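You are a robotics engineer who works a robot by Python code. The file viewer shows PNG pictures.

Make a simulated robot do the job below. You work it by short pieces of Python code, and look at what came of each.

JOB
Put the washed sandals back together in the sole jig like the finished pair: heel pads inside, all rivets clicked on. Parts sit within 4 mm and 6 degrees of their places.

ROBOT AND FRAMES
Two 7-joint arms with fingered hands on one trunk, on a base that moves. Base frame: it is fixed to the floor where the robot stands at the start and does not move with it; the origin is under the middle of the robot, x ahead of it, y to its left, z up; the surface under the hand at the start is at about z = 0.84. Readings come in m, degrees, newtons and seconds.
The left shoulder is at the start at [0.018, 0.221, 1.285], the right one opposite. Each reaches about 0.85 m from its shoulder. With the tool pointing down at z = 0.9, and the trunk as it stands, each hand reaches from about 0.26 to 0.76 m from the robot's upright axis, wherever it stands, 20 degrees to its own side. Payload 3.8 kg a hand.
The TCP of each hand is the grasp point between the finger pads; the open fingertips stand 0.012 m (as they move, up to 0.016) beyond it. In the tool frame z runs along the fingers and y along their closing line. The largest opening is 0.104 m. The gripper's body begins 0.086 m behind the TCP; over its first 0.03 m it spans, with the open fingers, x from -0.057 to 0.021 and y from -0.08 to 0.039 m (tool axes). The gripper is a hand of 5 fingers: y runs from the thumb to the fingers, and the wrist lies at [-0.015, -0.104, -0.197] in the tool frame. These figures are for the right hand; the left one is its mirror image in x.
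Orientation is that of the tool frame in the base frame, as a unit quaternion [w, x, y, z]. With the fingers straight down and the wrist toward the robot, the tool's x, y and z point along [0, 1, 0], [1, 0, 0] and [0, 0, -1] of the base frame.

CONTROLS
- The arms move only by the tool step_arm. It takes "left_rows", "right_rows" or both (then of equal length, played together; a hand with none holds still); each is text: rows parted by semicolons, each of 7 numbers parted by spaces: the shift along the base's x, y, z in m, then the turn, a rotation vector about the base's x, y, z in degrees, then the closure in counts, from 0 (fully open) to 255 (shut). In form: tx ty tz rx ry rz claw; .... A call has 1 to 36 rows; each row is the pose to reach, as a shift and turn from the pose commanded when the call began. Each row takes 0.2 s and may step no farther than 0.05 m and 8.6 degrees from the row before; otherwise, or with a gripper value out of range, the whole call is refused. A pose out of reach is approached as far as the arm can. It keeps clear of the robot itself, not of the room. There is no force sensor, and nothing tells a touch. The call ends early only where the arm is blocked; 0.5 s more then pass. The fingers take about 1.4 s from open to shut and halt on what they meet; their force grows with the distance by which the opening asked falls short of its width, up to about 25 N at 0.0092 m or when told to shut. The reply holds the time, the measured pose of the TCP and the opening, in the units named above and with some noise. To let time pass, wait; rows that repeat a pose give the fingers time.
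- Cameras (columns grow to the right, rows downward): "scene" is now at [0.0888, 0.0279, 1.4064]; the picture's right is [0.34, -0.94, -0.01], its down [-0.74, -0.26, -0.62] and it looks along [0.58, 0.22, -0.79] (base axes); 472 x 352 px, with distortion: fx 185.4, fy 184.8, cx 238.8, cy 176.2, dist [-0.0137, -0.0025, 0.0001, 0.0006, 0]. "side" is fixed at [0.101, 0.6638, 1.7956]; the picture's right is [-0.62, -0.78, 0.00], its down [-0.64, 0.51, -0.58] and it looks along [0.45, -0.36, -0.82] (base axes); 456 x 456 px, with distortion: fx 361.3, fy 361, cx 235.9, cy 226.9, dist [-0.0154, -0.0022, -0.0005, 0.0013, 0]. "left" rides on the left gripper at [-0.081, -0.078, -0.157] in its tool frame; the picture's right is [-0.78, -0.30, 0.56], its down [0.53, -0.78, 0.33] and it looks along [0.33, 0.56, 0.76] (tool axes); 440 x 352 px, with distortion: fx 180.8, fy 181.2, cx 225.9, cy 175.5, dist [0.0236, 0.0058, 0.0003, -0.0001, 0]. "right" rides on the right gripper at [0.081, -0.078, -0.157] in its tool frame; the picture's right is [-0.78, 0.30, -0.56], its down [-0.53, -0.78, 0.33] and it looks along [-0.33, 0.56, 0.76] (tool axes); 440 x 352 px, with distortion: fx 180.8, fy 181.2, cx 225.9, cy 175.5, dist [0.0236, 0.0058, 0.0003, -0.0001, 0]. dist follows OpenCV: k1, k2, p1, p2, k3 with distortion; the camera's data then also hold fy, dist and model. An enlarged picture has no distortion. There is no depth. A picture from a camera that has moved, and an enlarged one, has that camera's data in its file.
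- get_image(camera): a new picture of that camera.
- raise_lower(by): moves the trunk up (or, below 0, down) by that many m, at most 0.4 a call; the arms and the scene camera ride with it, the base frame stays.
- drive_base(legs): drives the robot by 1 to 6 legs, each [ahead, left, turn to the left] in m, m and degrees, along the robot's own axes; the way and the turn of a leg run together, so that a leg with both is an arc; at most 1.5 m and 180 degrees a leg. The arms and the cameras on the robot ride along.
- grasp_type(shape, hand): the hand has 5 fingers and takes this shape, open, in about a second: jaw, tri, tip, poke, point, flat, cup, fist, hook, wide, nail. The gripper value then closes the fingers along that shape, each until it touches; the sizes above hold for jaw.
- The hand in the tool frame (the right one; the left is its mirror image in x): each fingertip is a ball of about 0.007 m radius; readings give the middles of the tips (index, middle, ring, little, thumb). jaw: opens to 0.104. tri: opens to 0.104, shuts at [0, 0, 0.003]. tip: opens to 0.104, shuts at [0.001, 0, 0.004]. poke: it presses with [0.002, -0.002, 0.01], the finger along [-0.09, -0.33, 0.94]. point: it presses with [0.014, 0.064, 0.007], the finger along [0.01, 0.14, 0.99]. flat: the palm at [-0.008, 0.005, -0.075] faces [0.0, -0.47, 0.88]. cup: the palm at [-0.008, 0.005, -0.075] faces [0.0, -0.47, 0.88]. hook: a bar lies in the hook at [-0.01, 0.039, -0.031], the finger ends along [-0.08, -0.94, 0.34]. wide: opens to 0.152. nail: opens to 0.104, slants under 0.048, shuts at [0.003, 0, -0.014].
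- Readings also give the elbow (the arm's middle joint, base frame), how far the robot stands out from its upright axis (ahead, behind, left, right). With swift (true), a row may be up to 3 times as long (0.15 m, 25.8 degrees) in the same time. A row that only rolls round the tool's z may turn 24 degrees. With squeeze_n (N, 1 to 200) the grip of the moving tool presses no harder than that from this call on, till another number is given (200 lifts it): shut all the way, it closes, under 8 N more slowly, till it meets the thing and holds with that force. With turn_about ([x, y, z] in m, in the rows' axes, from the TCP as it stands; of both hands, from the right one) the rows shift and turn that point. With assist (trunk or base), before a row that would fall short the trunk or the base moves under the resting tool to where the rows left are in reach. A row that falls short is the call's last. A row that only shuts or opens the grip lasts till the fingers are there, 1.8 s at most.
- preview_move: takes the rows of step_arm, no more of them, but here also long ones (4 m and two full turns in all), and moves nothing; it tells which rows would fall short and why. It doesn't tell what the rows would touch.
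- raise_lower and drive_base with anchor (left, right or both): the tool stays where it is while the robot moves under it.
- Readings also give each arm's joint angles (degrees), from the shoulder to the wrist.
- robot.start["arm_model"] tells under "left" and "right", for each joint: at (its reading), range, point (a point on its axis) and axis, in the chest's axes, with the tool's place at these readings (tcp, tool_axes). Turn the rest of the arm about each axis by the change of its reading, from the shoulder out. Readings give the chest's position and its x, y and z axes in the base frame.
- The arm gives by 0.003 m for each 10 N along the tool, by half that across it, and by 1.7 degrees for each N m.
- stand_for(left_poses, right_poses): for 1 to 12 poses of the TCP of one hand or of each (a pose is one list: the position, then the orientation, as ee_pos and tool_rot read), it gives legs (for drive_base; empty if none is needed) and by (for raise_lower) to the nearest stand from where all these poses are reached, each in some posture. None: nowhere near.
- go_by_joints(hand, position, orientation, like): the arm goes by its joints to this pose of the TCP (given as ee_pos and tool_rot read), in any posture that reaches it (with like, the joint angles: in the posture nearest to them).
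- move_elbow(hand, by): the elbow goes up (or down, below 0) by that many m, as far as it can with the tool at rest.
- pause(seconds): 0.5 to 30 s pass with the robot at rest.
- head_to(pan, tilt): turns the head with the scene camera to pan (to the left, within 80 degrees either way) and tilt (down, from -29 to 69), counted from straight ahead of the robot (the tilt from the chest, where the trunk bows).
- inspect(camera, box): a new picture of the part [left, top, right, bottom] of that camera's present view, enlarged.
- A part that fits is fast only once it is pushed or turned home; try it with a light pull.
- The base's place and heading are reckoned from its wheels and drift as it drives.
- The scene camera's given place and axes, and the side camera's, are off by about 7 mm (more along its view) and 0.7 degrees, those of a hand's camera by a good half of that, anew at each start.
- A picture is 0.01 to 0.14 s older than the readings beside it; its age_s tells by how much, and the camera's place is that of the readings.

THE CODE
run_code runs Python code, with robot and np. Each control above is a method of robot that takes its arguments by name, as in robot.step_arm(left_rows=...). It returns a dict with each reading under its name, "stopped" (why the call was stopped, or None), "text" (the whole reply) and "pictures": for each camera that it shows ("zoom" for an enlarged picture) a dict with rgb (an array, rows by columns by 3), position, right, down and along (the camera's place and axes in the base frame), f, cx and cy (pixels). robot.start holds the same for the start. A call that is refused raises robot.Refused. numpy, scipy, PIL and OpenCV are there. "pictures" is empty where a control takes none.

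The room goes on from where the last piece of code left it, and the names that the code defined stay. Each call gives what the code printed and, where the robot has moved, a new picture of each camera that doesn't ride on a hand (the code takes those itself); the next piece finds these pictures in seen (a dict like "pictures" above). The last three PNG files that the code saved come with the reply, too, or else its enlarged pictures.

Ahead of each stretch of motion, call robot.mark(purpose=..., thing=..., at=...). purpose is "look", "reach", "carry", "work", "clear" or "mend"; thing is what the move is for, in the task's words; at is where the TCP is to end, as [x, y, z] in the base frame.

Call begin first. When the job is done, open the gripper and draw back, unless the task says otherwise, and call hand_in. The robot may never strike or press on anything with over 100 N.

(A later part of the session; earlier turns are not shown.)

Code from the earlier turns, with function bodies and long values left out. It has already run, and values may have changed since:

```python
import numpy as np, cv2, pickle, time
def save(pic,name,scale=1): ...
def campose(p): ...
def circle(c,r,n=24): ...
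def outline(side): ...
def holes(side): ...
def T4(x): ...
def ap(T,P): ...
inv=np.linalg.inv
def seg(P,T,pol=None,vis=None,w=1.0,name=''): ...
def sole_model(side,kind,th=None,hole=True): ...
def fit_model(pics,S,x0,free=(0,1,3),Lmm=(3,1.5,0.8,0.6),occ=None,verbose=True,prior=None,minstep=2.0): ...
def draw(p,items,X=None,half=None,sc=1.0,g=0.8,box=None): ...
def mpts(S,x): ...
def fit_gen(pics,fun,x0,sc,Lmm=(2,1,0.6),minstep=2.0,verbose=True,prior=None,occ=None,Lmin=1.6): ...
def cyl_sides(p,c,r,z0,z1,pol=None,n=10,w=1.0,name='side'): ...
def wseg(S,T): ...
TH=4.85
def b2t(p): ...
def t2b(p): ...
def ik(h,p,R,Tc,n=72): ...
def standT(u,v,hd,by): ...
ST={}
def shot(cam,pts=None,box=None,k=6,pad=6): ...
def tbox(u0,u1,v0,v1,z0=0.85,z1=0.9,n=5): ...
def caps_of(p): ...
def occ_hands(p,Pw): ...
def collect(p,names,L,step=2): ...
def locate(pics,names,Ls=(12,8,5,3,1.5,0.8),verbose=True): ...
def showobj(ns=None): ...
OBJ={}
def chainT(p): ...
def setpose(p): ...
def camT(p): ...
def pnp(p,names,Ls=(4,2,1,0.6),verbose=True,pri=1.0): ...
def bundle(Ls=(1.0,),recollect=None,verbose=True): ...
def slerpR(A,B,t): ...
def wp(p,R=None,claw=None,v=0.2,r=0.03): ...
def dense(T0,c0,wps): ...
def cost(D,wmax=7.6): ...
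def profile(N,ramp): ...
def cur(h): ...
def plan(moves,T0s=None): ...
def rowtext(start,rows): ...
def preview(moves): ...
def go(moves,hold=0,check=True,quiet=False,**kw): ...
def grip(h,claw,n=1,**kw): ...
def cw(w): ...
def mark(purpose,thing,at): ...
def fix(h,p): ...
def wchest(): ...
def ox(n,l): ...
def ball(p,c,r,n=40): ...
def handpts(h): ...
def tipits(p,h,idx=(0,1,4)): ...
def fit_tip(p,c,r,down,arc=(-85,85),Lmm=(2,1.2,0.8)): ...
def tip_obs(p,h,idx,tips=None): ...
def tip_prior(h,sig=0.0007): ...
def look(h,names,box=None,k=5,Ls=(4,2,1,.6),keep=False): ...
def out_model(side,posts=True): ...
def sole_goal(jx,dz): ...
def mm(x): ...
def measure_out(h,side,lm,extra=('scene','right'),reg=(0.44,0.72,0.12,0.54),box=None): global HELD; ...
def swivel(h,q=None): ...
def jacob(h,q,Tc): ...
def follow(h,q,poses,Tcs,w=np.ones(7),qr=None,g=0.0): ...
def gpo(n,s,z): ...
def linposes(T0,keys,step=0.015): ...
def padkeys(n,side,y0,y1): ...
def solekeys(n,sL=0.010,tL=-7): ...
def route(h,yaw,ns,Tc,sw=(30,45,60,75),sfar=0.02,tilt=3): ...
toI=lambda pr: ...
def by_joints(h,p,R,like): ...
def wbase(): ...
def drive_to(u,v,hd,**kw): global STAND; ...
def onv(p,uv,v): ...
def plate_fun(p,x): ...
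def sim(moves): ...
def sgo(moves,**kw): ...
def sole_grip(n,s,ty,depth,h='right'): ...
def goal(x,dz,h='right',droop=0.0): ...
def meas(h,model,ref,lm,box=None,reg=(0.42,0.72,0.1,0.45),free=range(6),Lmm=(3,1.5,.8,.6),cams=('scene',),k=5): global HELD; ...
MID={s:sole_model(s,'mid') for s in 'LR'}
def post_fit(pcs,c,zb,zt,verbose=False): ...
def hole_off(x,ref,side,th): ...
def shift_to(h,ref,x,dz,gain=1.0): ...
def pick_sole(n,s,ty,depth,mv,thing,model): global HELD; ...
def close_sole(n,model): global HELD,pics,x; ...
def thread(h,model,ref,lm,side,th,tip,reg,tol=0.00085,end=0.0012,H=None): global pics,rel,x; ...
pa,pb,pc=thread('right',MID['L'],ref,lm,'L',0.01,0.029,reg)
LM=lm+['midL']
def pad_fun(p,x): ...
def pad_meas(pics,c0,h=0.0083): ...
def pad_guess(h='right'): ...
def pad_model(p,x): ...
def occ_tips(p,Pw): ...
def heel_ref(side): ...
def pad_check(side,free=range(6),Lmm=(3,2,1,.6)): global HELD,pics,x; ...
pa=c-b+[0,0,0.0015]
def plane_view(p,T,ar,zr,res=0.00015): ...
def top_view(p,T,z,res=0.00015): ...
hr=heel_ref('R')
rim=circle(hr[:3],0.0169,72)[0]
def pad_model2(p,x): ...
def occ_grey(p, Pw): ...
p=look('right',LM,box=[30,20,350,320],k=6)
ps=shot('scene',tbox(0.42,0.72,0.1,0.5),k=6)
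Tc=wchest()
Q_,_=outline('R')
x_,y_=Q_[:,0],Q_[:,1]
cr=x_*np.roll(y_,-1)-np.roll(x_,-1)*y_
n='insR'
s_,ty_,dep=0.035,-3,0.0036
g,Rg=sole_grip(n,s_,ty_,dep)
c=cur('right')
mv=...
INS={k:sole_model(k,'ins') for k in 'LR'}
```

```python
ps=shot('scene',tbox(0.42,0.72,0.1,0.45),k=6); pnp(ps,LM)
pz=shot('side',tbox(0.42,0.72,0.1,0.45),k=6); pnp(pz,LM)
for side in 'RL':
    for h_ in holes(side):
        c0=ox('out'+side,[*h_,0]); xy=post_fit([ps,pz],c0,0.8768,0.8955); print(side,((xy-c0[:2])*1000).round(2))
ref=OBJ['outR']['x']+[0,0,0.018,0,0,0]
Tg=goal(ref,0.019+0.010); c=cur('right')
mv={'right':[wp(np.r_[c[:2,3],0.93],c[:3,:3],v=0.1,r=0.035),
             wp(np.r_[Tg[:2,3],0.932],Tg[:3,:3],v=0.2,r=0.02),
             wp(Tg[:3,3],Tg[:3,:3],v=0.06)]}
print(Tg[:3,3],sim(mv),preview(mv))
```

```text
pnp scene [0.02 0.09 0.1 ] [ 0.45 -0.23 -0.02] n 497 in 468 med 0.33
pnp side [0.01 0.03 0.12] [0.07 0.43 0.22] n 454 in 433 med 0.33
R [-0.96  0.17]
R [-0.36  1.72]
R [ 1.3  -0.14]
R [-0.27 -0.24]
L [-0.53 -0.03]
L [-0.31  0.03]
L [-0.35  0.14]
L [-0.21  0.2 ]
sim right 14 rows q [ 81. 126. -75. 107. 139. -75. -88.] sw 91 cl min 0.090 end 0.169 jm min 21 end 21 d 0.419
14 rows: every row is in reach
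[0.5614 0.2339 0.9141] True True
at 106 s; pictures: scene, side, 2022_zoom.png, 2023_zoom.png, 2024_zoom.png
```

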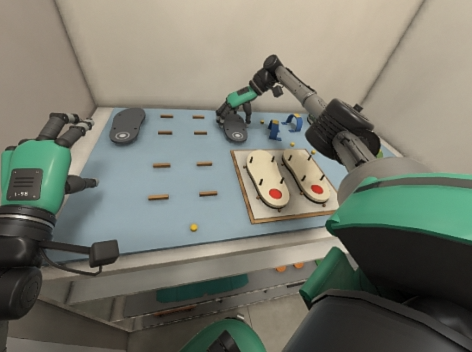

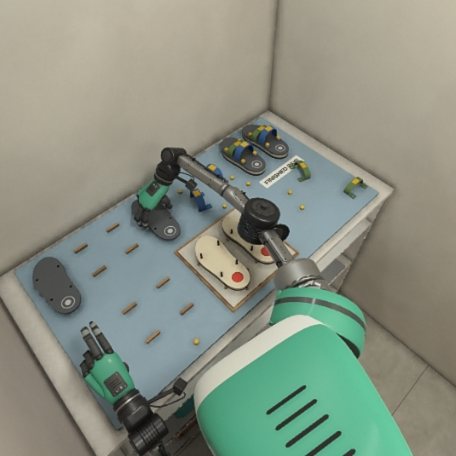

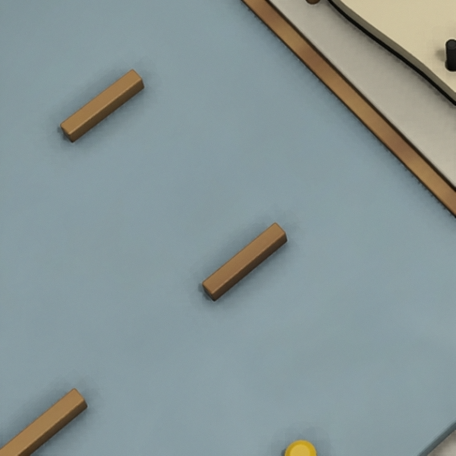

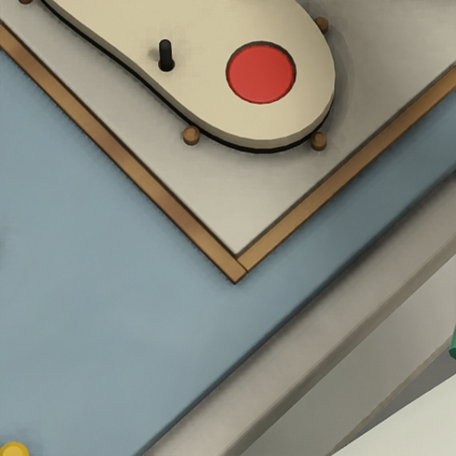

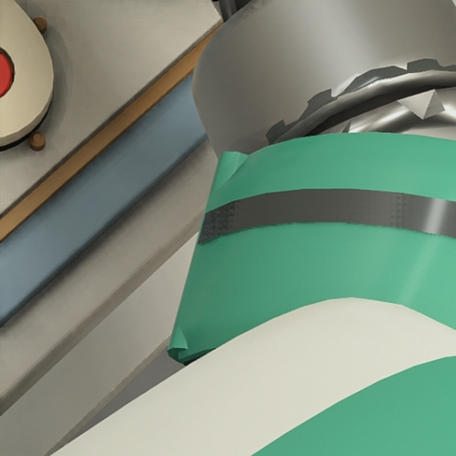

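```python
lm0=[k for k in LM if k not in('midR',)]
ps=shot('scene',tbox(0.42,0.98,-0.1,0.8),k=6); pnp(ps,lm0)
pr=shot('right',box=[0,0,260,352],k=5); pnp(pr,lm0)
for side in 'RL':
    x_=fit_model([ps],MID[side] if isinstance(MID,dict) else sole_model(side,'mid'),OBJ['mid'+side]['x'],occ=occ_hands,Lmm=(2,1,.6)); print(side,mm(x_-OBJ['mid'+side]['x']))
    for h_ in holes(side):
        c0=ox('out'+side,[*h_,0]); xy=post_fit([ps],c0,0.8768,0.8955); print(side,((xy-c0[:2])*1000).round(2))
its=[(circle(ox('out'+sd_,[*h_,0.0281]),0.0029,16)[0],(0,255,0)) for sd_ in 'RL' for h_ in holes(sd_)]
save(draw(ps,its,X=t2b([0.58,0.25,0.88]),half=300,sc=2.2),'a.png')
```

```text
pnp scene [ 0.03  0.01 -0.01] [-0.03 -0.89  0.02] n 711 in 704 med 0.22
pnp right [-0.02  0.04  0.  ] [ 1.03 -1.15 -0.58] n 110 in 95 med 0.27
[528.72 234.45 876.83   3.22   0.     0.  ] scene n=354 in=327 med=0.20
R [-0.05  3.65  0.   -1.69  0.    0.  ]
R [-1.26  0.55]
R [-0.17  1.75]
R [1.33 0.14]
R [-0.13  0.  ]
[514.91 357.71 876.52   4.93   0.     0.  ] scene n=382 in=374 med=0.20
L [-0.18 -0.16  0.    0.3   0.    0.  ]
L [-0.61 -0.05]
L [-0.26  0.03]
L [-0.49  0.31]
L [-0.14  0.41]
at 106 s; pictures: a.png
```

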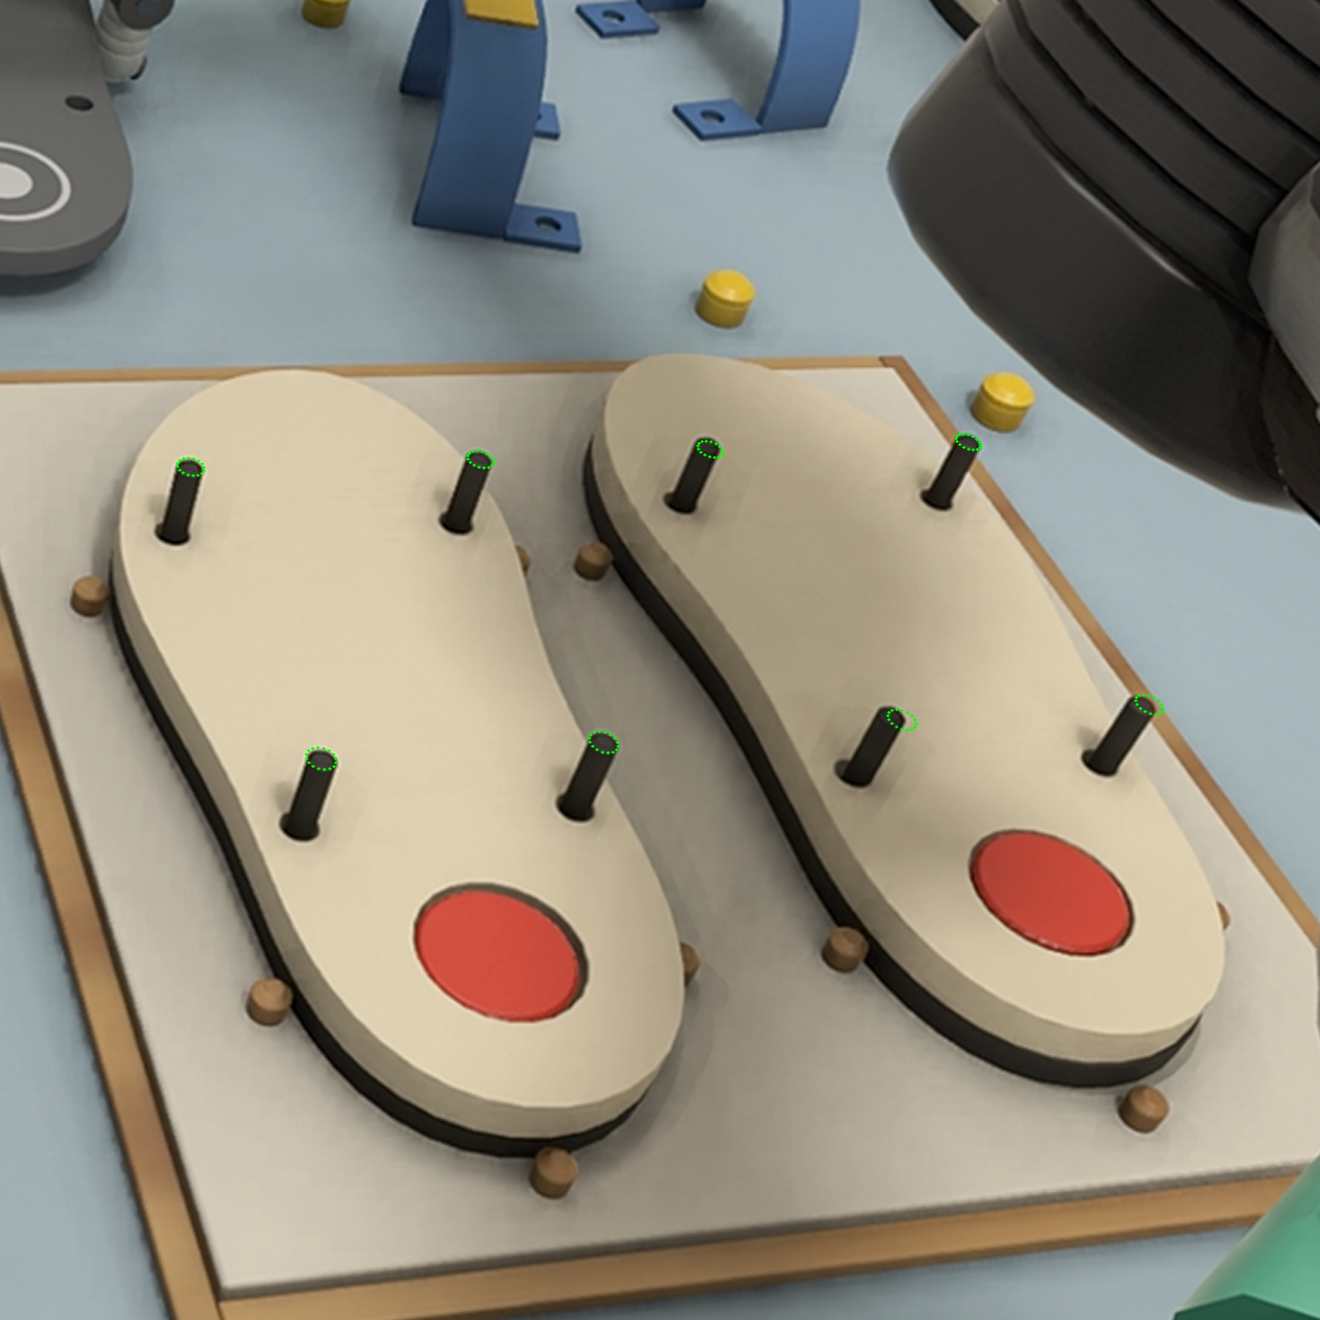

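```python
def posts_model(side,zb=0.0102):
    def f(p,x):
        S=[]; T=T4(x); C=ap(inv(T),campose(p)[1]); pp={'Rc':np.eye(3),'Cc':C,'position':C}
        for h in holes(side): S+=cyl_sides(pp,h,0.0029,zb+0.003,0.026,pol=[1,1,1],n=10,name='post')+[seg(*circle([h[0],h[1],0.0281],0.0029,16),pol=[1,1,1],vis='back',name='posttop')]
        return S
    return f
xm=fit_model([ps],sole_model('R','mid'),OBJ['midR']['x']+[0,.003,0,-1.5,0,0],occ=occ_hands,Lmm=(2,1,.6)); OBJ['midR']['x']=xm
xl=fit_model([ps],sole_model('L','mid'),OBJ['midL']['x'],occ=occ_hands,Lmm=(2,1,.6)); OBJ['midL']['x']=xl
pz=shot('side',tbox(0.42,0.98,-0.1,0.8),k=6); pnp(pz,lm0)
xo=fit_model([ps],posts_model('R'),OBJ['outR']['x']+[0,.0025,0,-1.5,0,0],Lmm=(1.5,1,.6))
xo2=fit_model([ps,pz],posts_model('L'),OBJ['outL']['x'],Lmm=(1.5,1,.6))
xo3=fit_model([ps],posts_model('L'),OBJ['outL']['x'],Lmm=(1.5,1,.6))
showobj([k for k in OBJ if k.startswith('jig')])
its=[(circle(ap(T4(xo),[*h_,0.0281]),0.0029,16)[0],(0,255,0)) for h_ in holes('R')]
save(np.hstack([draw(ps,its,X=t2b([0.58,0.19,0.88]),half=180,sc=2.5),draw(pz,its,X=t2b([0.58,0.19,0.88]),half=180,sc=2.5)]),'a.png')
```

```text
[528.72 234.45 876.83   3.22   0.     0.  ] scene n=354 in=329 med=0.20
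[514.91 357.71 876.52   4.93   0.     0.  ] scene n=382 in=374 med=0.20
pnp side [-0.02 -0.    0.01] [ 0.16 -0.22  0.4 ] n 929 in 923 med 0.17
[527.98 233.76 866.66   3.8    0.     0.  ] scene n=112 in=112 med=0.12
[515.36 357.35 866.64   5.02   0.     0.  ] scene n=112 in=112 med=0.13 | side n=112 in=112 med=0.12
[515.37 357.36 866.64   5.03   0.     0.  ] scene n=112 in=112 med=0.11
jigL [516.17 356.78 859.4    4.86]
jigR [526.79 232.41 859.43   4.94]
at 106 s; pictures: a.png
```

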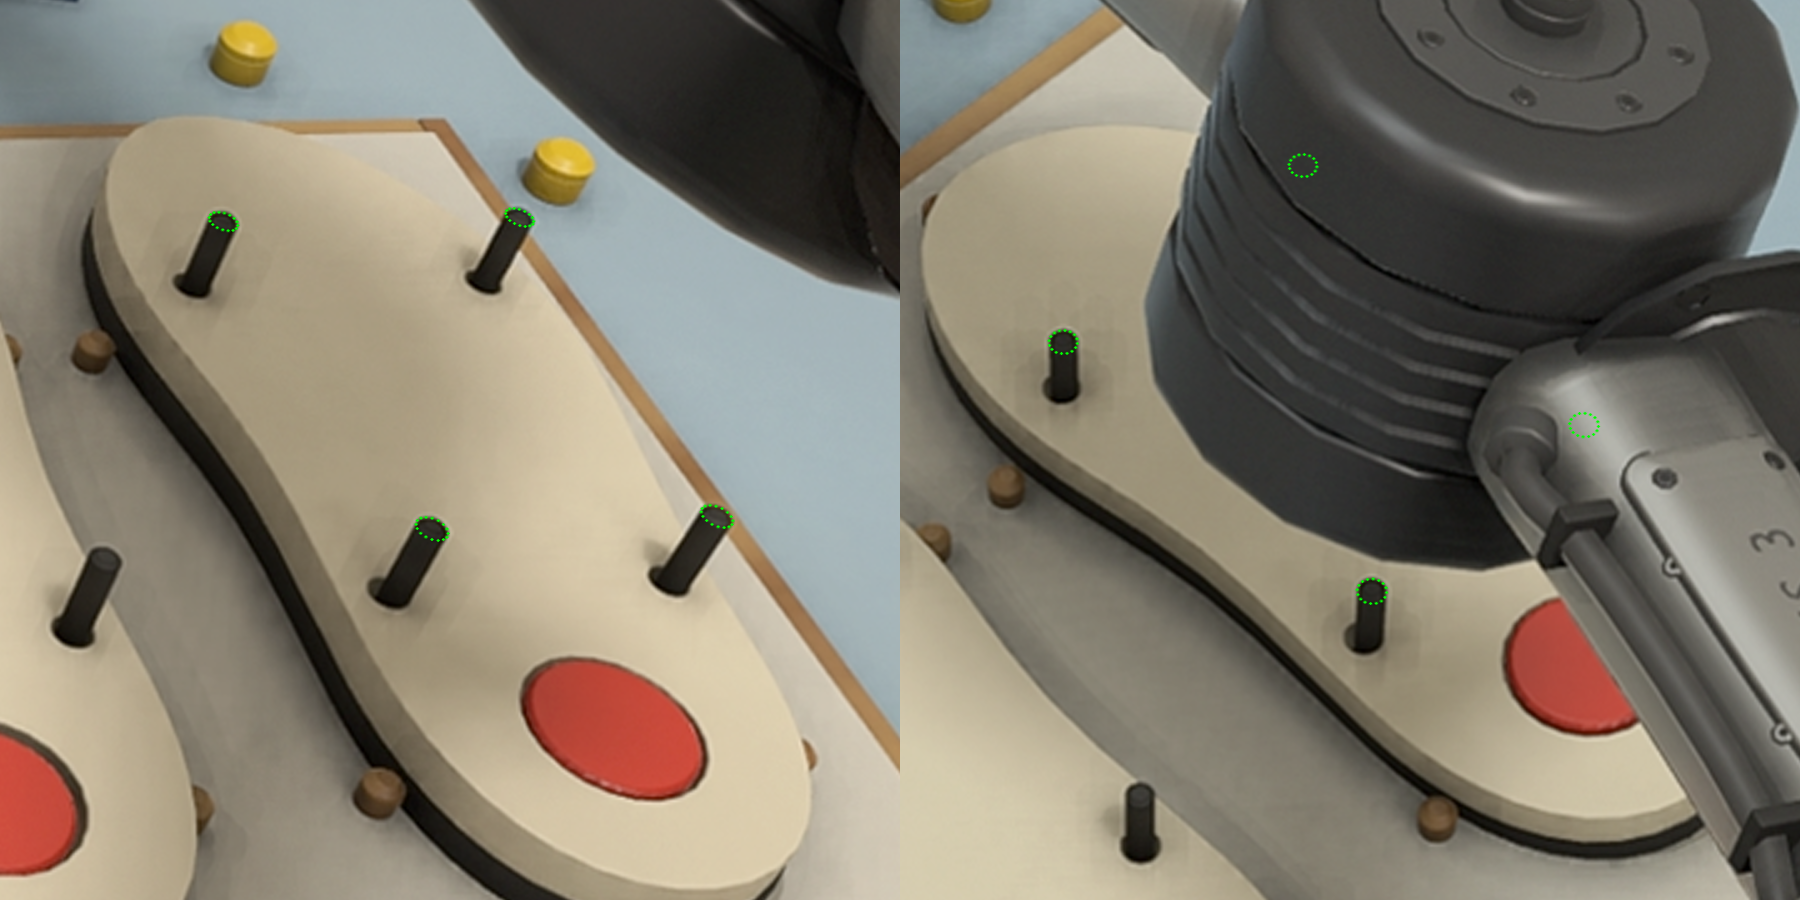

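```python
OBJ['outR']['x']=xo; OBJ['outL']['x']=xo2; LM.remove('midR')
ref=OBJ['outR']['x']+[0,0,0.018,0,0,0]
Tg=goal(ref,0.019+0.010); c=cur('right')
mv={'right':[wp(np.r_[c[:2,3],0.93],c[:3,:3],v=0.1,r=0.035),
             wp(np.r_[Tg[:2,3],0.932],Tg[:3,:3],v=0.2,r=0.02),
             wp(Tg[:3,3],Tg[:3,:3],v=0.06)]}
mark('carry','right insole',goal(ref,0)[:3,3])
sgo(mv,squeeze_n=22)
reg=(0.42,0.98,0.05,0.45)
x,rel,pics=meas('right',INS['R'],ref,LM,reg=reg); hole_off(x,ref,'R',0.008)
save(draw(pics[0],tipits(pics[0],'right')+[(mpts(INS['R'],x),(0,255,0))],sc=0.6),'a.png')
```

```text
sim right 14 rows q [ 81. 126. -75. 107. 139. -74. -87.] sw 91 cl min 0.090 end 0.169 jm min 21 end 21 d 0.417
right 14 rows; off [-1.4 -0.3  0. ] [0.27 0.33 0.46]
right p [558.4 226.3 914.9] ypr [93.84 -0.84 -3.15] w 80.2 tri q [ 85. 126. -77. 107. 137. -76. -85.] E [0.251 0.038 1.134] cl 0.169
t 109.0 base [0.0391, 0.4929, 33.4] chest [0.0675, 0.5096, 1.0908] out [0.56, 0.345, 0.34, 0.664]
pnp right [0.04 0.11 0.02] [ 0.16 -0.09 -0.91] n 532 in 520 med 0.21
right true [559.58 236.01 914.19] [94.6  -0.94 -3.21]
pnp scene [-0.02  0.02 -0.  ] [ 0.09 -0.78  0.48] n 519 in 513 med 0.20
[527.28 233.93 914.23   4.95   0.03  -0.47] right n=202 in=74 med=1.03 | scene n=291 in=288 med=0.14
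in hand change [ 1.28 -0.49  0.33  0.69 -0.35 -0.73]
rel [-0.69  0.22 29.57  1.16  0.03 -0.47]
holes off [[-1.22, 0.21], [-0.03, 0.23], [-1.34, 1.95], [0.01, 1.96]] height [29.6 29.6 30.3 30.2]
at 109 s; pictures: scene, side, a.png
```

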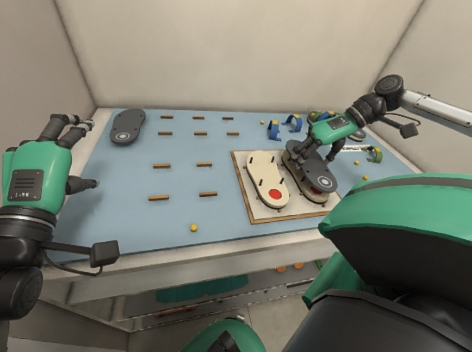

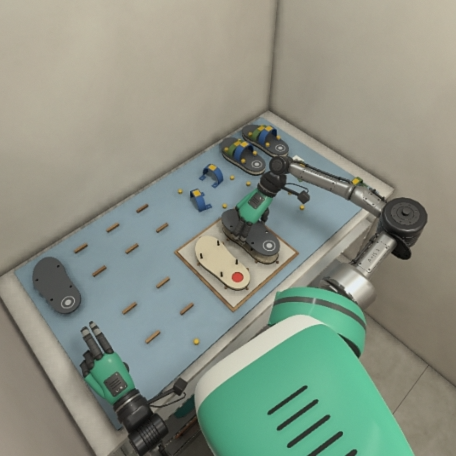

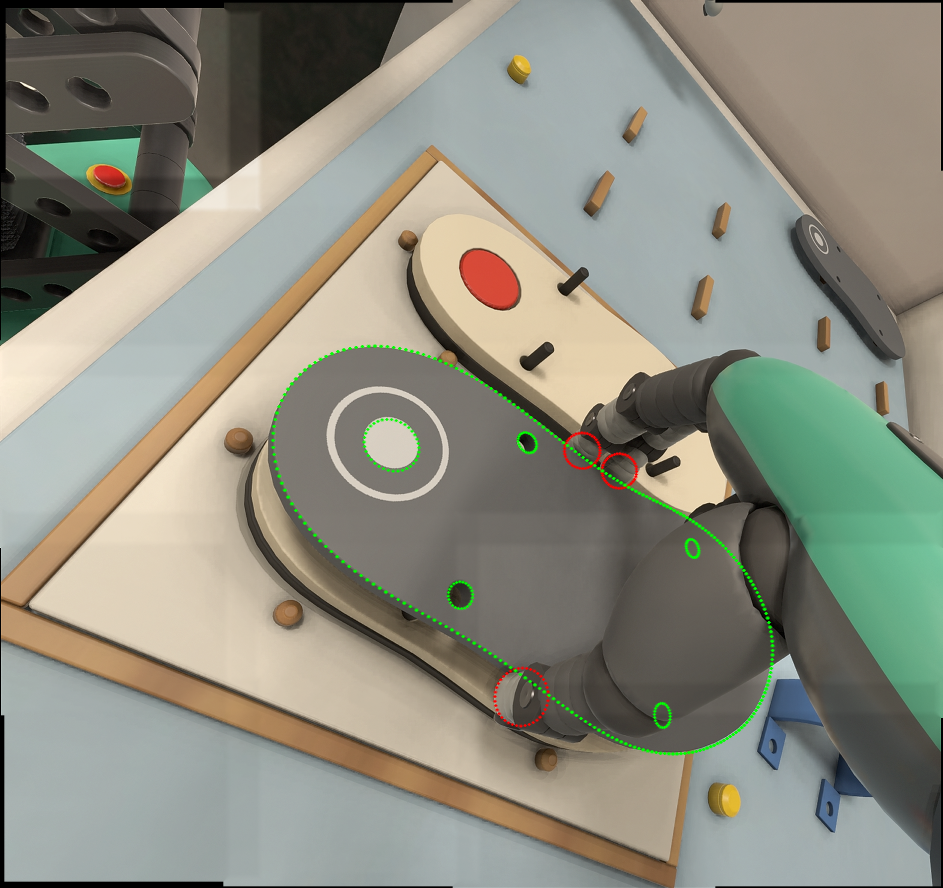

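```python
pa,pb,pc=thread('right',INS['R'],ref,LM,'R',0.008,0.019,reg)
print(pa,pb,pc,cur('right')[:3,3])
save(np.hstack([draw(pics[0],[(mpts(INS['R'],x),(0,255,0))],X=x[:3],half=400,sc=0.9),draw(pics[1],[(mpts(INS['R'],x),(0,255,0))],X=ap(T4(x),[0.035,0,0]),half=200,sc=1.8)]),'a.png')
```

```text
right 3 rows; off [ 0.  -0.2 -2.1] [-0.5  -0.26 -0.26]
right p [559.1 225.2 904.7] ypr [92.43 -0.29 -2.92] w 80.2 tri q [ 84. 125. -78. 107. 136. -74. -85.] E [0.254 0.037 1.136] cl 0.160
t 110.1 base [0.0391, 0.4929, 33.4] chest [0.0675, 0.5097, 1.0908] out [0.56, 0.345, 0.34, 0.663]
pnp right [ 0.12  0.16 -0.04] [ 1.83  0.48 -0.35] n 537 in 519 med 0.22
right true [562.03 235.78 904.78] [93.27 -0.45 -3.04]
pnp scene [-0.02  0.01 -0.01] [ 0.11 -0.73  0.49] n 539 in 534 med 0.19
[529.69 234.34 904.8    3.69  -0.49  -0.31] right n=186 in=83 med=0.92 | scene n=290 in=284 med=0.19
in hand change [-0.01 -0.11 -0.12  0.07 -0.03 -0.03]
rel [ 1.74  0.46 20.13 -0.11 -0.49 -0.31]
holes off [[1.84, 0.39], [1.73, 0.39], [1.85, 0.23], [1.72, 0.23]] height [19.9 20.4 20.3 20.9]
right 2 rows; off [ 1.1  1.2 -0.5] [ 0.13 -0.   -0.01]
right p [558.5 225.9 905.7] ypr [92.52 -0.91 -2.61] w 80.2 tri q [ 84. 126. -78. 107. 137. -75. -85.] E [0.249 0.039 1.132] cl 0.161
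t 111.0 base [0.0391, 0.4929, 33.4] chest [0.0675, 0.5097, 1.0908] out [0.56, 0.345, 0.34, 0.665]
pnp right [0.04 0.11 0.07] [0.62 0.35 0.86] n 532 in 516 med 0.20
right true [560.13 236.02 906.79] [93.25 -1.03 -2.65]
pnp scene [-0.02  0.02 -0.01] [ 0.19 -0.75  0.5 ] n 540 in 536 med 0.19
[527.16 234.87 907.11   2.82   0.15   0.3 ] right n=185 in=80 med=0.91 | scene n=286 in=284 med=0.17
in hand change [-0.61  0.34  0.08 -0.86  0.07  0.23]
rel [-0.74  1.17 22.45 -0.98  0.15  0.3 ]
holes off [[-0.28, 1.18], [-1.29, 1.19], [-0.21, -0.28], [-1.35, -0.27]] height [22.5 22.4 22.1 21.9]
right 2 rows; off [ 1.4 -1.2  1.8] [ 0.05 -0.23 -0.23]
right p [560.6 224.1 907.1] ypr [93.27 -0.79 -3.14] w 80.6 tri q [ 84. 125. -78. 107. 136. -75. -86.] E [0.255 0.039 1.134] cl 0.161
t 111.8 base [0.0392, 0.4929, 33.4] chest [0.0676, 0.5097, 1.0908] out [0.56, 0.345, 0.34, 0.666]
pnp right [0.12 0.04 0.05] [ 0.5   0.53 -0.79] n 541 in 520 med 0.19
right true [561.87 234.63 906.42] [94.08 -0.92 -3.11]
pnp scene [-0.03  0.02 -0.  ] [ 0.17 -0.77  0.47] n 531 in 527 med 0.18
[529.16 232.39 906.18   4.61  -0.04  -0.54] right n=189 in=84 med=0.87 | scene n=293 in=283 med=0.19
in hand change [ 0.2  -0.64 -0.29  0.96 -0.08 -0.37]
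rel [ 1.08 -1.45 21.52  0.81 -0.04 -0.54]
holes off [[0.74, -1.45], [1.57, -1.45], [0.65, -0.24], [1.6, -0.23]] height [21.5 21.5 22.3 22.3]
Traceback (most recent call last):
  File "code104", line 1, in <module>
    pa,pb,pc=thread('right',INS['R'],ref,LM,'R',0.008,0.019,reg)
             ~~~~~~^^^^^^^^^^^^^^^^^^^^^^^^^^^^^^^^^^^^^^^^^^^^^
  File "code69", line 9, in thread
    else: raise RuntimeError('not lined up')
          ^^^^^^^^^^^^^^^^^^^^^^^^^^^^^^^^^^
RuntimeError: not lined up
at 112 s; pictures: scene, side, 2236_zoom.png, 2237_zoom.png, 2238_zoom.png
```

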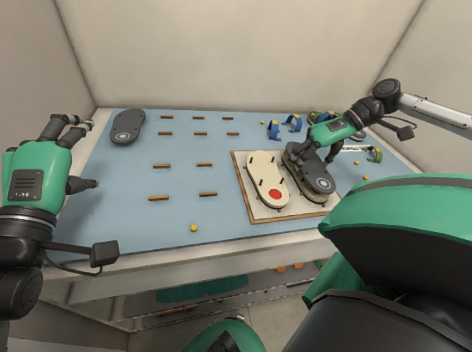

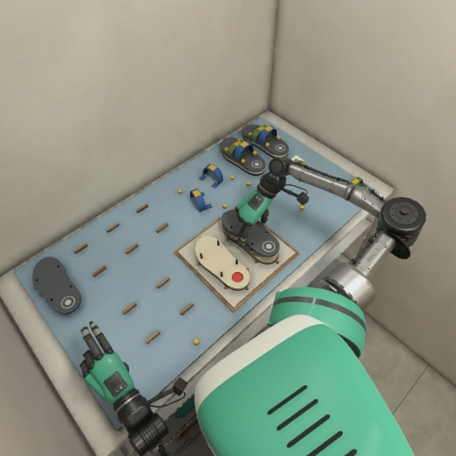

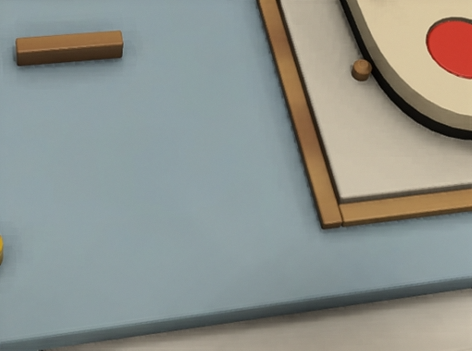

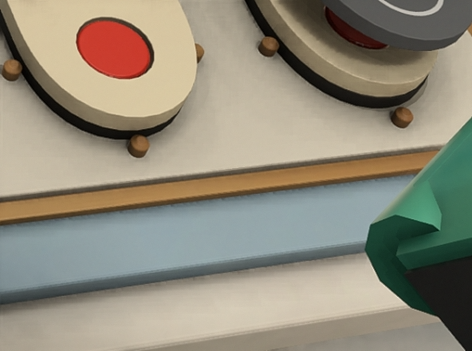

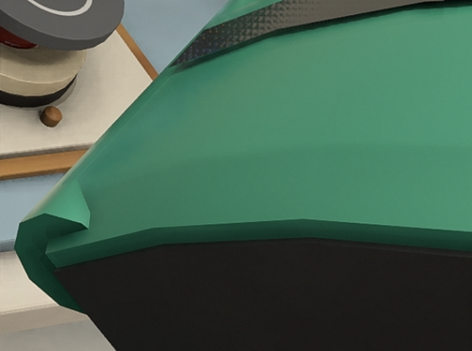

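```python
def blend(h,ref,dz,gain):
    c=cur(h); T1=goal(ref,dz,h); p=T1[:3,3].copy(); p[:2]=c[:2,3]+(p[:2]-c[:2,3])*gain
    return p,slerpR(c[:3,:3],T1[:3,:3],gain)
pa,Ra=blend('right',ref,0.019+0.0015,0.7); pb=pa-[0,0,0.007]
go({'right':[wp(pa,Ra,v=0.015,r=0.0005),wp(pb,Ra,v=0.015)]})
x,rel,pics=meas('right',INS['R'],ref,LM,reg=reg); hole_off(x,ref,'R',0.008)
save(np.hstack([draw(pics[0],[(mpts(INS['R'],x),(0,255,0))],X=x[:3],half=400,sc=0.9),draw(pics[1],[(mpts(INS['R'],x),(0,255,0))],X=ap(T4(x),[0.035,0,0]),half=200,sc=1.8)]),'a.png')
```

```text
right 5 rows; off [ 0.3  0.8 -1.3] [0.07 0.21 0.16]
right p [560.1 225.5 897.4] ypr [92.85 -0.89 -2.56] w 80.4 tri q [ 84. 125. -80. 107. 136. -74. -86.] E [0.253 0.038 1.136] cl 0.151
t 113.1 base [0.0392, 0.4929, 33.4] chest [0.0676, 0.5096, 1.0908] out [0.56, 0.345, 0.34, 0.666]
pnp right [0.1  0.05 0.09] [-0.76  0.24 -0.25] n 537 in 511 med 0.19
right true [560.18 235.66 897.29] [93.62 -1.03 -2.52]
pnp scene [-0.02  0.02 -0.01] [ 0.19 -0.81  0.45] n 541 in 537 med 0.18
[527.5  233.78 897.34   4.01   0.02  -0.06] right n=193 in=94 med=0.71 | scene n=291 in=282 med=0.17
in hand change [ 0.05  0.1  -0.05 -0.14 -0.05 -0.12]
rel [-0.48  0.05 12.68  0.21  0.02 -0.06]
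holes off [[-0.58, 0.06], [-0.36, 0.06], [-0.6, 0.37], [-0.35, 0.37]] height [12.7 12.7 12.8 12.8]
at 113 s; pictures: scene, side, a.png
```

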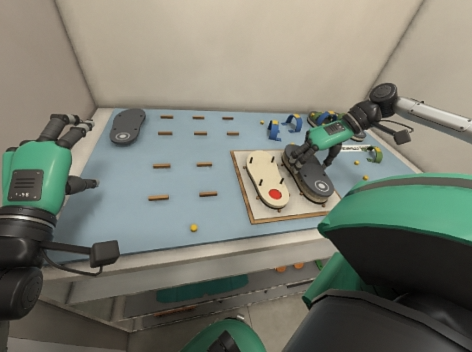

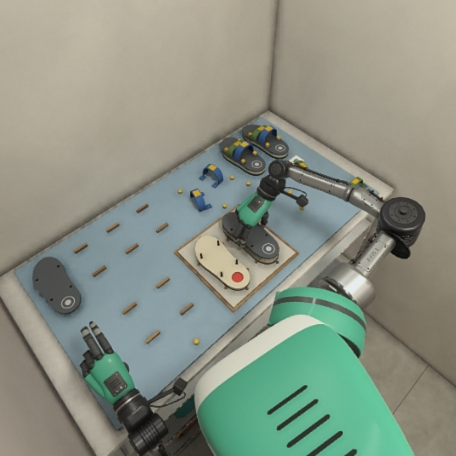

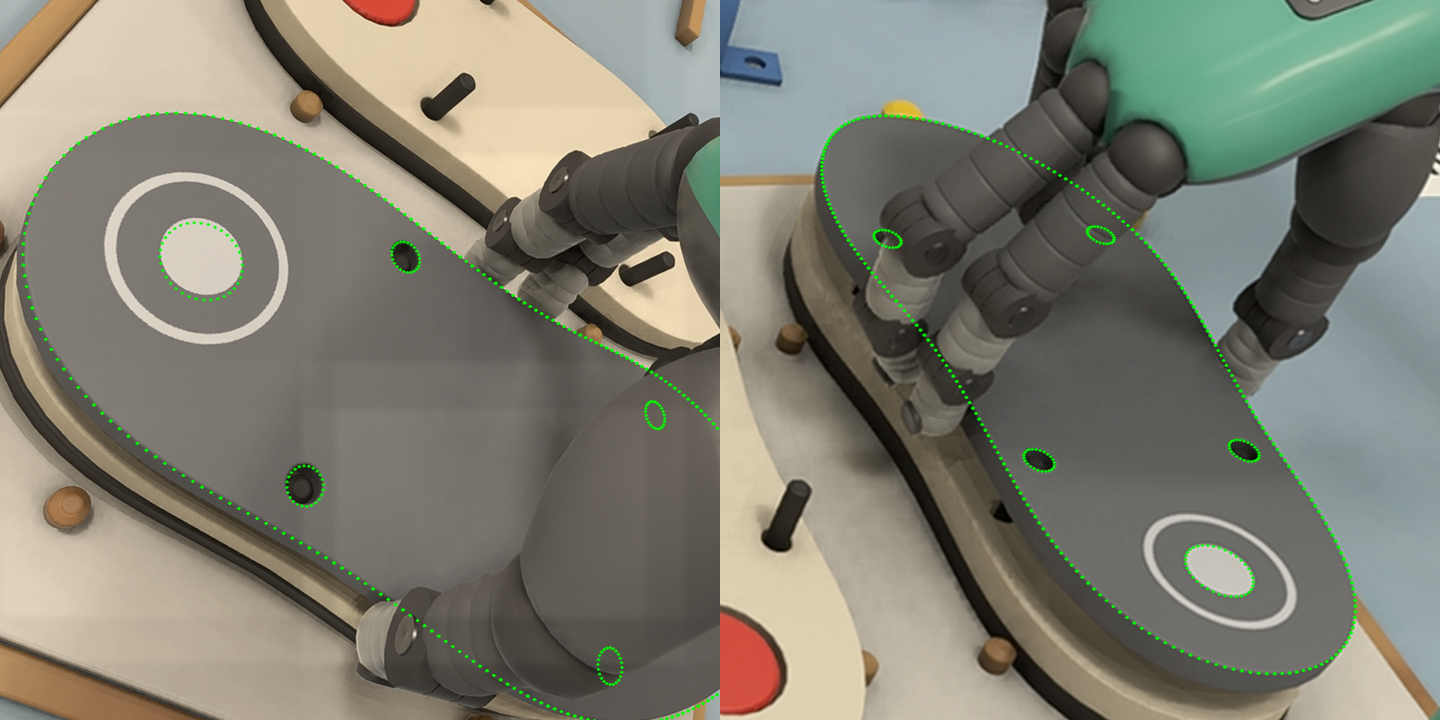

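```python
pc,Rc_=blend('right',ref,0.0012,0.5)
go({'right':[wp(pc,Rc_,v=0.03)]})
x,rel,pics=meas('right',INS['R'],ref,LM,reg=reg); hole_off(x,ref,'R',0.008)
save(np.hstack([draw(pics[0],[(mpts(INS['R'],x),(0,255,0))],X=x[:3],half=400,sc=0.9),draw(pics[1],[(mpts(INS['R'],x),(0,255,0))],X=ap(T4(x),[0.035,0,0]),half=200,sc=1.8)]),'a.png')
```

```text
right 4 rows; off [-0.8  0.1 -0.1] [ 0.03 -0.04  0.03]
right p [559.6 225.5 885.8] ypr [92.77 -0.9  -2.57] w 78.4 tri q [ 84. 125. -82. 107. 136. -73. -87.] E [0.258 0.037 1.133] cl 0.139
t 114.3 base [0.0391, 0.4929, 33.4] chest [0.0675, 0.5096, 1.0908] out [0.56, 0.345, 0.34, 0.666]
pnp right [0.11 0.06 0.01] [ 0.55  0.67 -0.54] n 523 in 511 med 0.15
right true [560.97 236.14 885.49] [93.6  -1.02 -2.58]
pnp scene [-0.02  0.02 -0.01] [ 0.14 -0.79  0.42] n 533 in 528 med 0.20
[528.22 234.49 885.73   3.72  -0.02   0.1 ] right n=178 in=85 med=0.79 | scene n=279 in=264 med=0.19
in hand change [-0.05  0.22  0.23 -0.27 -0.04  0.22]
rel [ 0.29  0.71  1.06 -0.08 -0.02  0.1 ]
holes off [[0.32, 0.71], [0.24, 0.71], [0.32, 0.59], [0.23, 0.59]] height [1.1 1.1 0.9 0.9]
at 114 s; pictures: scene, side, a.png
```

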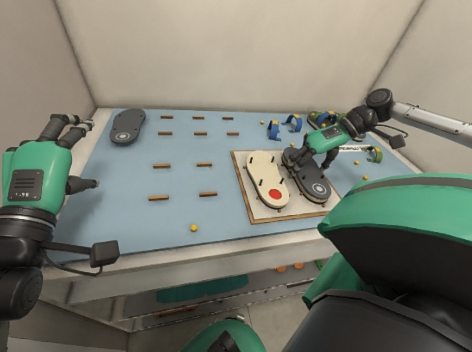

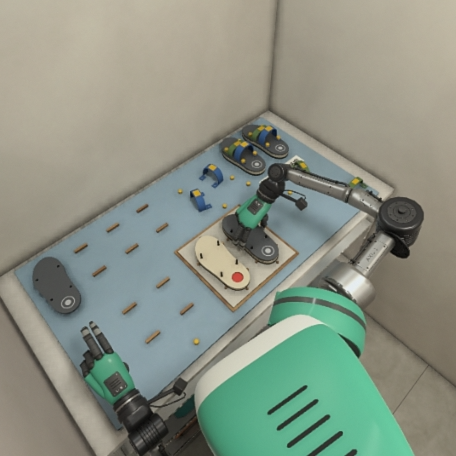

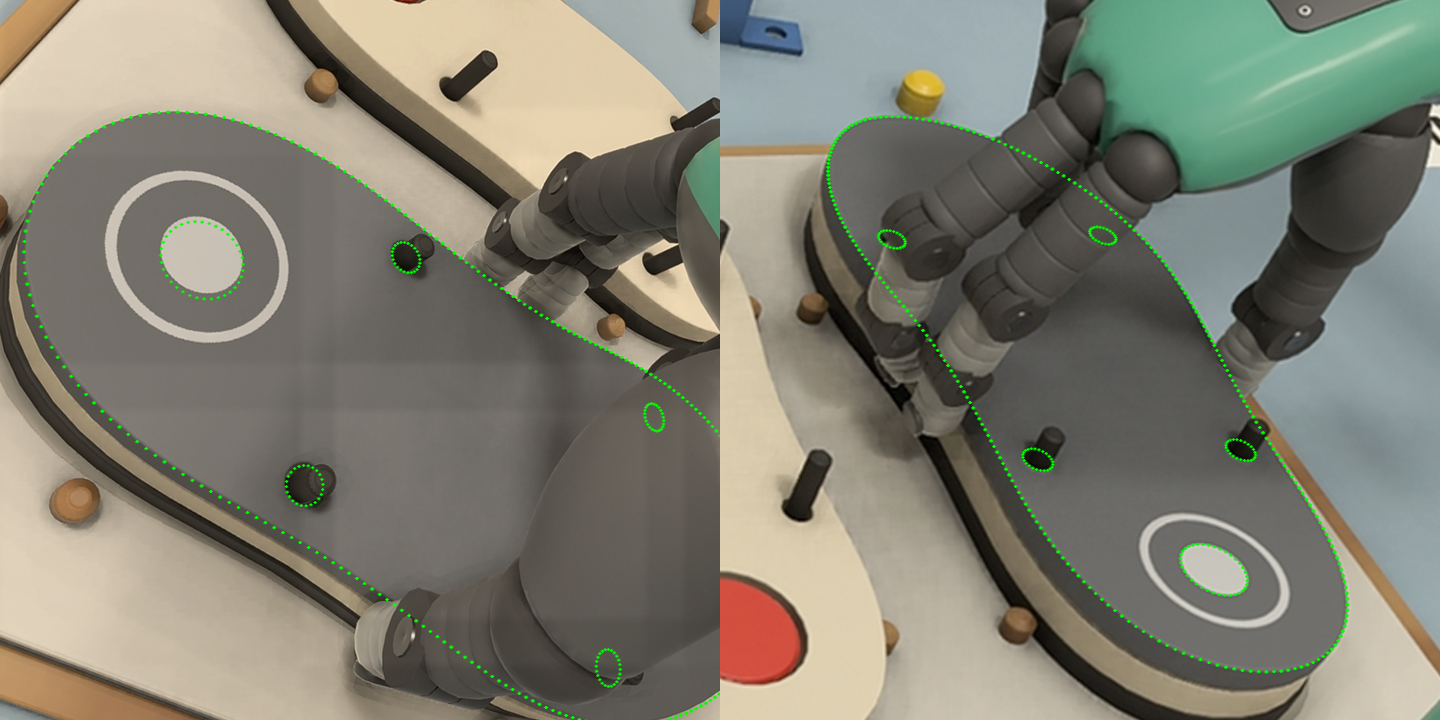

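```python
mark('clear','right insole',cur('right')[:3,3])
grip('right',cw(0.096))
p=look('right',LM,box=[30,20,350,320]); ps=shot('scene',tbox(*reg),k=6); pnp(ps,LM)
INS0={k:[s for s in sole_model(k,'ins') if s['name']!='logo'] for k in 'LR'}
xi=fit_model([p,ps],INS0['R'],x,free=range(6),occ=occ_hands,Lmm=(2,1,.6))
lg=fit_gen([p,ps],lambda p_,y:wseg([seg(*circle([y[0],y[1],0],y[2],36),pol=[-1,-1,-1])],T4(xi)),[-0.0386,0,0.00815],[1e-3]*3)
b_=wbase(); ub,vb=b2t([*b_[:2],0])[:2]; print(ub,vb,b_[2]-TH, wchest()[:3,3], standT(ub,vb,b_[2]-TH,-0.19)[:3,3])
for by in(-0.19,-0.23,-0.27,-0.31):
    Tc=standT(ub,vb,b_[2]-TH,by)
    print(by,[ '%.3f/%d:%.4f'%(s,ty,ik('right',*sole_grip('insL',s,ty,0.0036),Tc,4)[1]) for s in(0.01,0.02,0.03) for ty in(-5,-9,-13)])
```

```text
right w 97.1 [[7.7, 53.6, 4.1], [-9.3, 54.8, 3.7], [-25.9, -7.5, -56.0], [-36.5, -7.3, -62.9], [0.2, -55.9, 2.9]]
pnp right [0.11 0.05 0.01] [ 0.56  0.73 -0.63] n 518 in 505 med 0.15
right true [561.05 236.63 885.39] [93.61 -1.02 -2.58]
pnp scene [-0.02  0.02 -0.01] [ 0.12 -0.77  0.39] n 535 in 530 med 0.19
[528.43 234.43 884.58   3.71   0.06  -0.  ] right n=177 in=94 med=0.50 | scene n=248 in=238 med=0.17
[-38.41  -0.26   8.14] right 2/11 1.92 | scene 36/36 0.04
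0.07808758602173801 0.4904286468560387 29.34292193231198 [0.0646 0.5125 1.0908] [0.0648 0.5146 1.096 ]
-0.19 ['0.010/-5:0.6307', '0.010/-9:0.6180', '0.010/-13:0.6055', '0.020/-5:0.6400', '0.020/-9:0.6273', '0.020/-13:0.6148', '0.030/-5:0.6494', '0.030/-9:0.6366', '0.030/-13:0.6240']
-0.23 ['0.010/-5:0.6190', '0.010/-9:0.6063', '0.010/-13:0.5936', '0.020/-5:0.6283', '0.020/-9:0.6155', '0.020/-13:0.6029', '0.030/-5:0.6377', '0.030/-9:0.6249', '0.030/-13:0.6122']
-0.27 ['0.010/-5:0.6101', '0.010/-9:0.5974', '0.010/-13:0.5847', '0.020/-5:0.6194', '0.020/-9:0.6067', '0.020/-13:0.5939', '0.030/-5:0.6288', '0.030/-9:0.6159', '0.030/-13:0.6032']
-0.31 ['0.010/-5:0.6043', '0.010/-9:0.5916', '0.010/-13:0.5789', '0.020/-5:0.6135', '0.020/-9:0.6008', '0.020/-13:0.5881', '0.030/-5:0.6227', '0.030/-9:0.6100', '0.030/-13:0.5972']
at 116 s; pictures: scene, side, 2340_zoom.png, 2341_zoom.png, 2342_zoom.png
```

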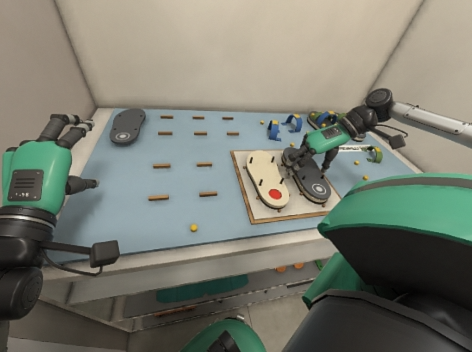

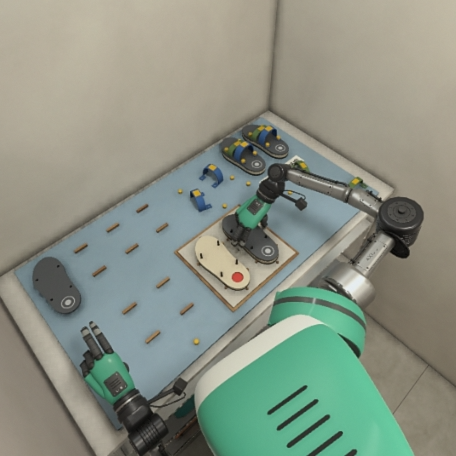

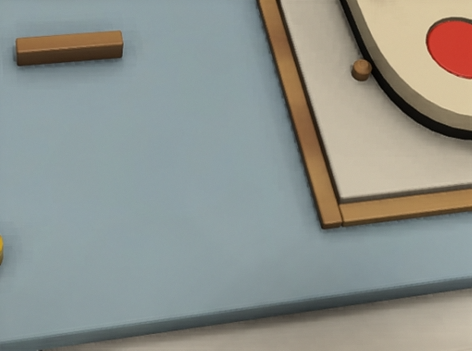

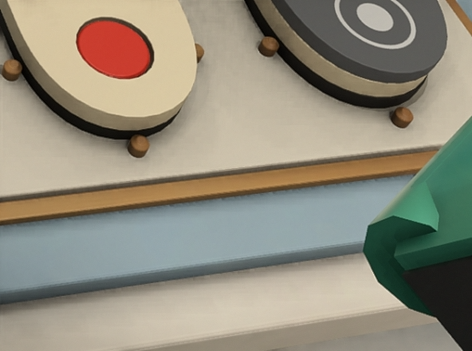

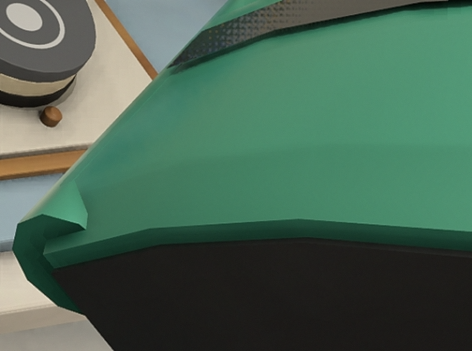

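```python
OBJ['insR']['x']=np.r_[xi[:4],0,0]; OBJ['insR']['S']=INS0['R']; LM.append('insR')
n='insL'; s_,ty_,dep=0.017,-12,0.0035
g,Rg=sole_grip(n,s_,ty_,dep); c=cur('right')
mv={'right':[wp(np.r_[c[:2,3],0.932],c[:3,:3],v=0.12,r=0.03),
             wp(np.r_[g[:2],0.925],Rg,claw=cw(0.096),v=0.22,r=0.035),
             wp(g+[0,0,0.018],Rg,v=0.1)]}
assert sim(mv) and preview(mv)
pick_sole(n,s_,ty_,dep,mv,'left insole',INS0['L'])
```

```text
sim right 19 rows q [ 96.  17. -64.  28.  91. -65. -61.] sw 64 cl min 0.057 end 0.057 jm min 22 end 26 d 0.616
19 rows: every row is in reach
sim right 19 rows q [ 96.  17. -64.  28.  91. -65. -61.] sw 64 cl min 0.057 end 0.057 jm min 22 end 26 d 0.616
right 19 rows; off [ 0.3 -1.2  1.7] [0.13 0.22 0.01]
right p [775.  759.  888.4] ypr [ 94.09  -0.94 -11.79] w 97.0 tri q [ 96.  18. -62.  29.  89. -65. -60.] E [0.537 0.406 1.062] cl 0.072
t 120.3 base [0.0391, 0.4929, 33.4] chest [0.0683, 0.51, 1.0897] out [0.812, 0.345, 0.34, 0.353]
swivel 62.538730403995515
pnp right [ 0.02  0.03 -0.01] [ 0.81  0.56 -0.08] n 164 in 158 med 0.28
right true [769.36 772.13 888.4 ] [ 94.89  -0.96 -11.82]
tips in sole frame [[ 10.1  54.1  15.4]
 [ 26.8  53.6  19. ]
 [ 17.4 -57.   15.9]]
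sim right 4 rows q [ 94.  17. -62.  29.  89. -64. -61.] sw 63 cl min 0.057 end 0.057 jm min 27 end 27 d 0.615
right 4 rows; off [0.1 0.4 1.5] [-0.02  0.   -0.09]
right p [774.2 761.2 870.7] ypr [ 94.03  -0.86 -11.97] w 97.0 tri q [ 94.  17. -62.  29.  89. -64. -61.] E [0.531 0.409 1.049] cl 0.070
t 121.3 base [0.0392, 0.4929, 33.4] chest [0.0682, 0.51, 1.0897] out [0.811, 0.345, 0.34, 0.352]
pnp right [ 0.02 -0.02 -0.01] [ 0.18  0.08 -0.74] n 157 in 151 med 0.34
right true [767.73 773.81 869.96] [ 94.85  -0.86 -11.95]
tips in sole frame [[  8.6  55.9  -3.2]
 [ 25.4  55.4   0.4]
 [ 15.9 -55.2  -2.4]]
right w 76.9 [[7.7, 43.3, 4.9], [-7.5, 47.6, 3.8], [-24.7, -7.5, -54.9], [-36.9, -7.9, -62.1], [0.3, -48.0, 3.0]]
pnp: nothing seen
right true [767.58 773.75 870.62] [ 94.84  -0.87 -11.96]
pnp scene [-0.01  0.04 -0.01] [ 0.09 -0.68  0.27] n 478 in 460 med 0.16
[752.64 771.32 869.34   5.14   0.24   0.52] right n=159 in=124 med=0.33 | scene n=201 in=60 med=1.02
in hand change [ 0.35 -0.48 -0.07  0.25  0.23  0.54]
rel [ 0.25 -0.58  0.7   0.22  0.24  0.52]
tips in sole frame [[  8.8  44.5  -4.6]
 [ 23.4  48.7  -0.2]
 [ 15.3 -46.9  -2.1]]
at 123 s; pictures: scene, side, a.png
```

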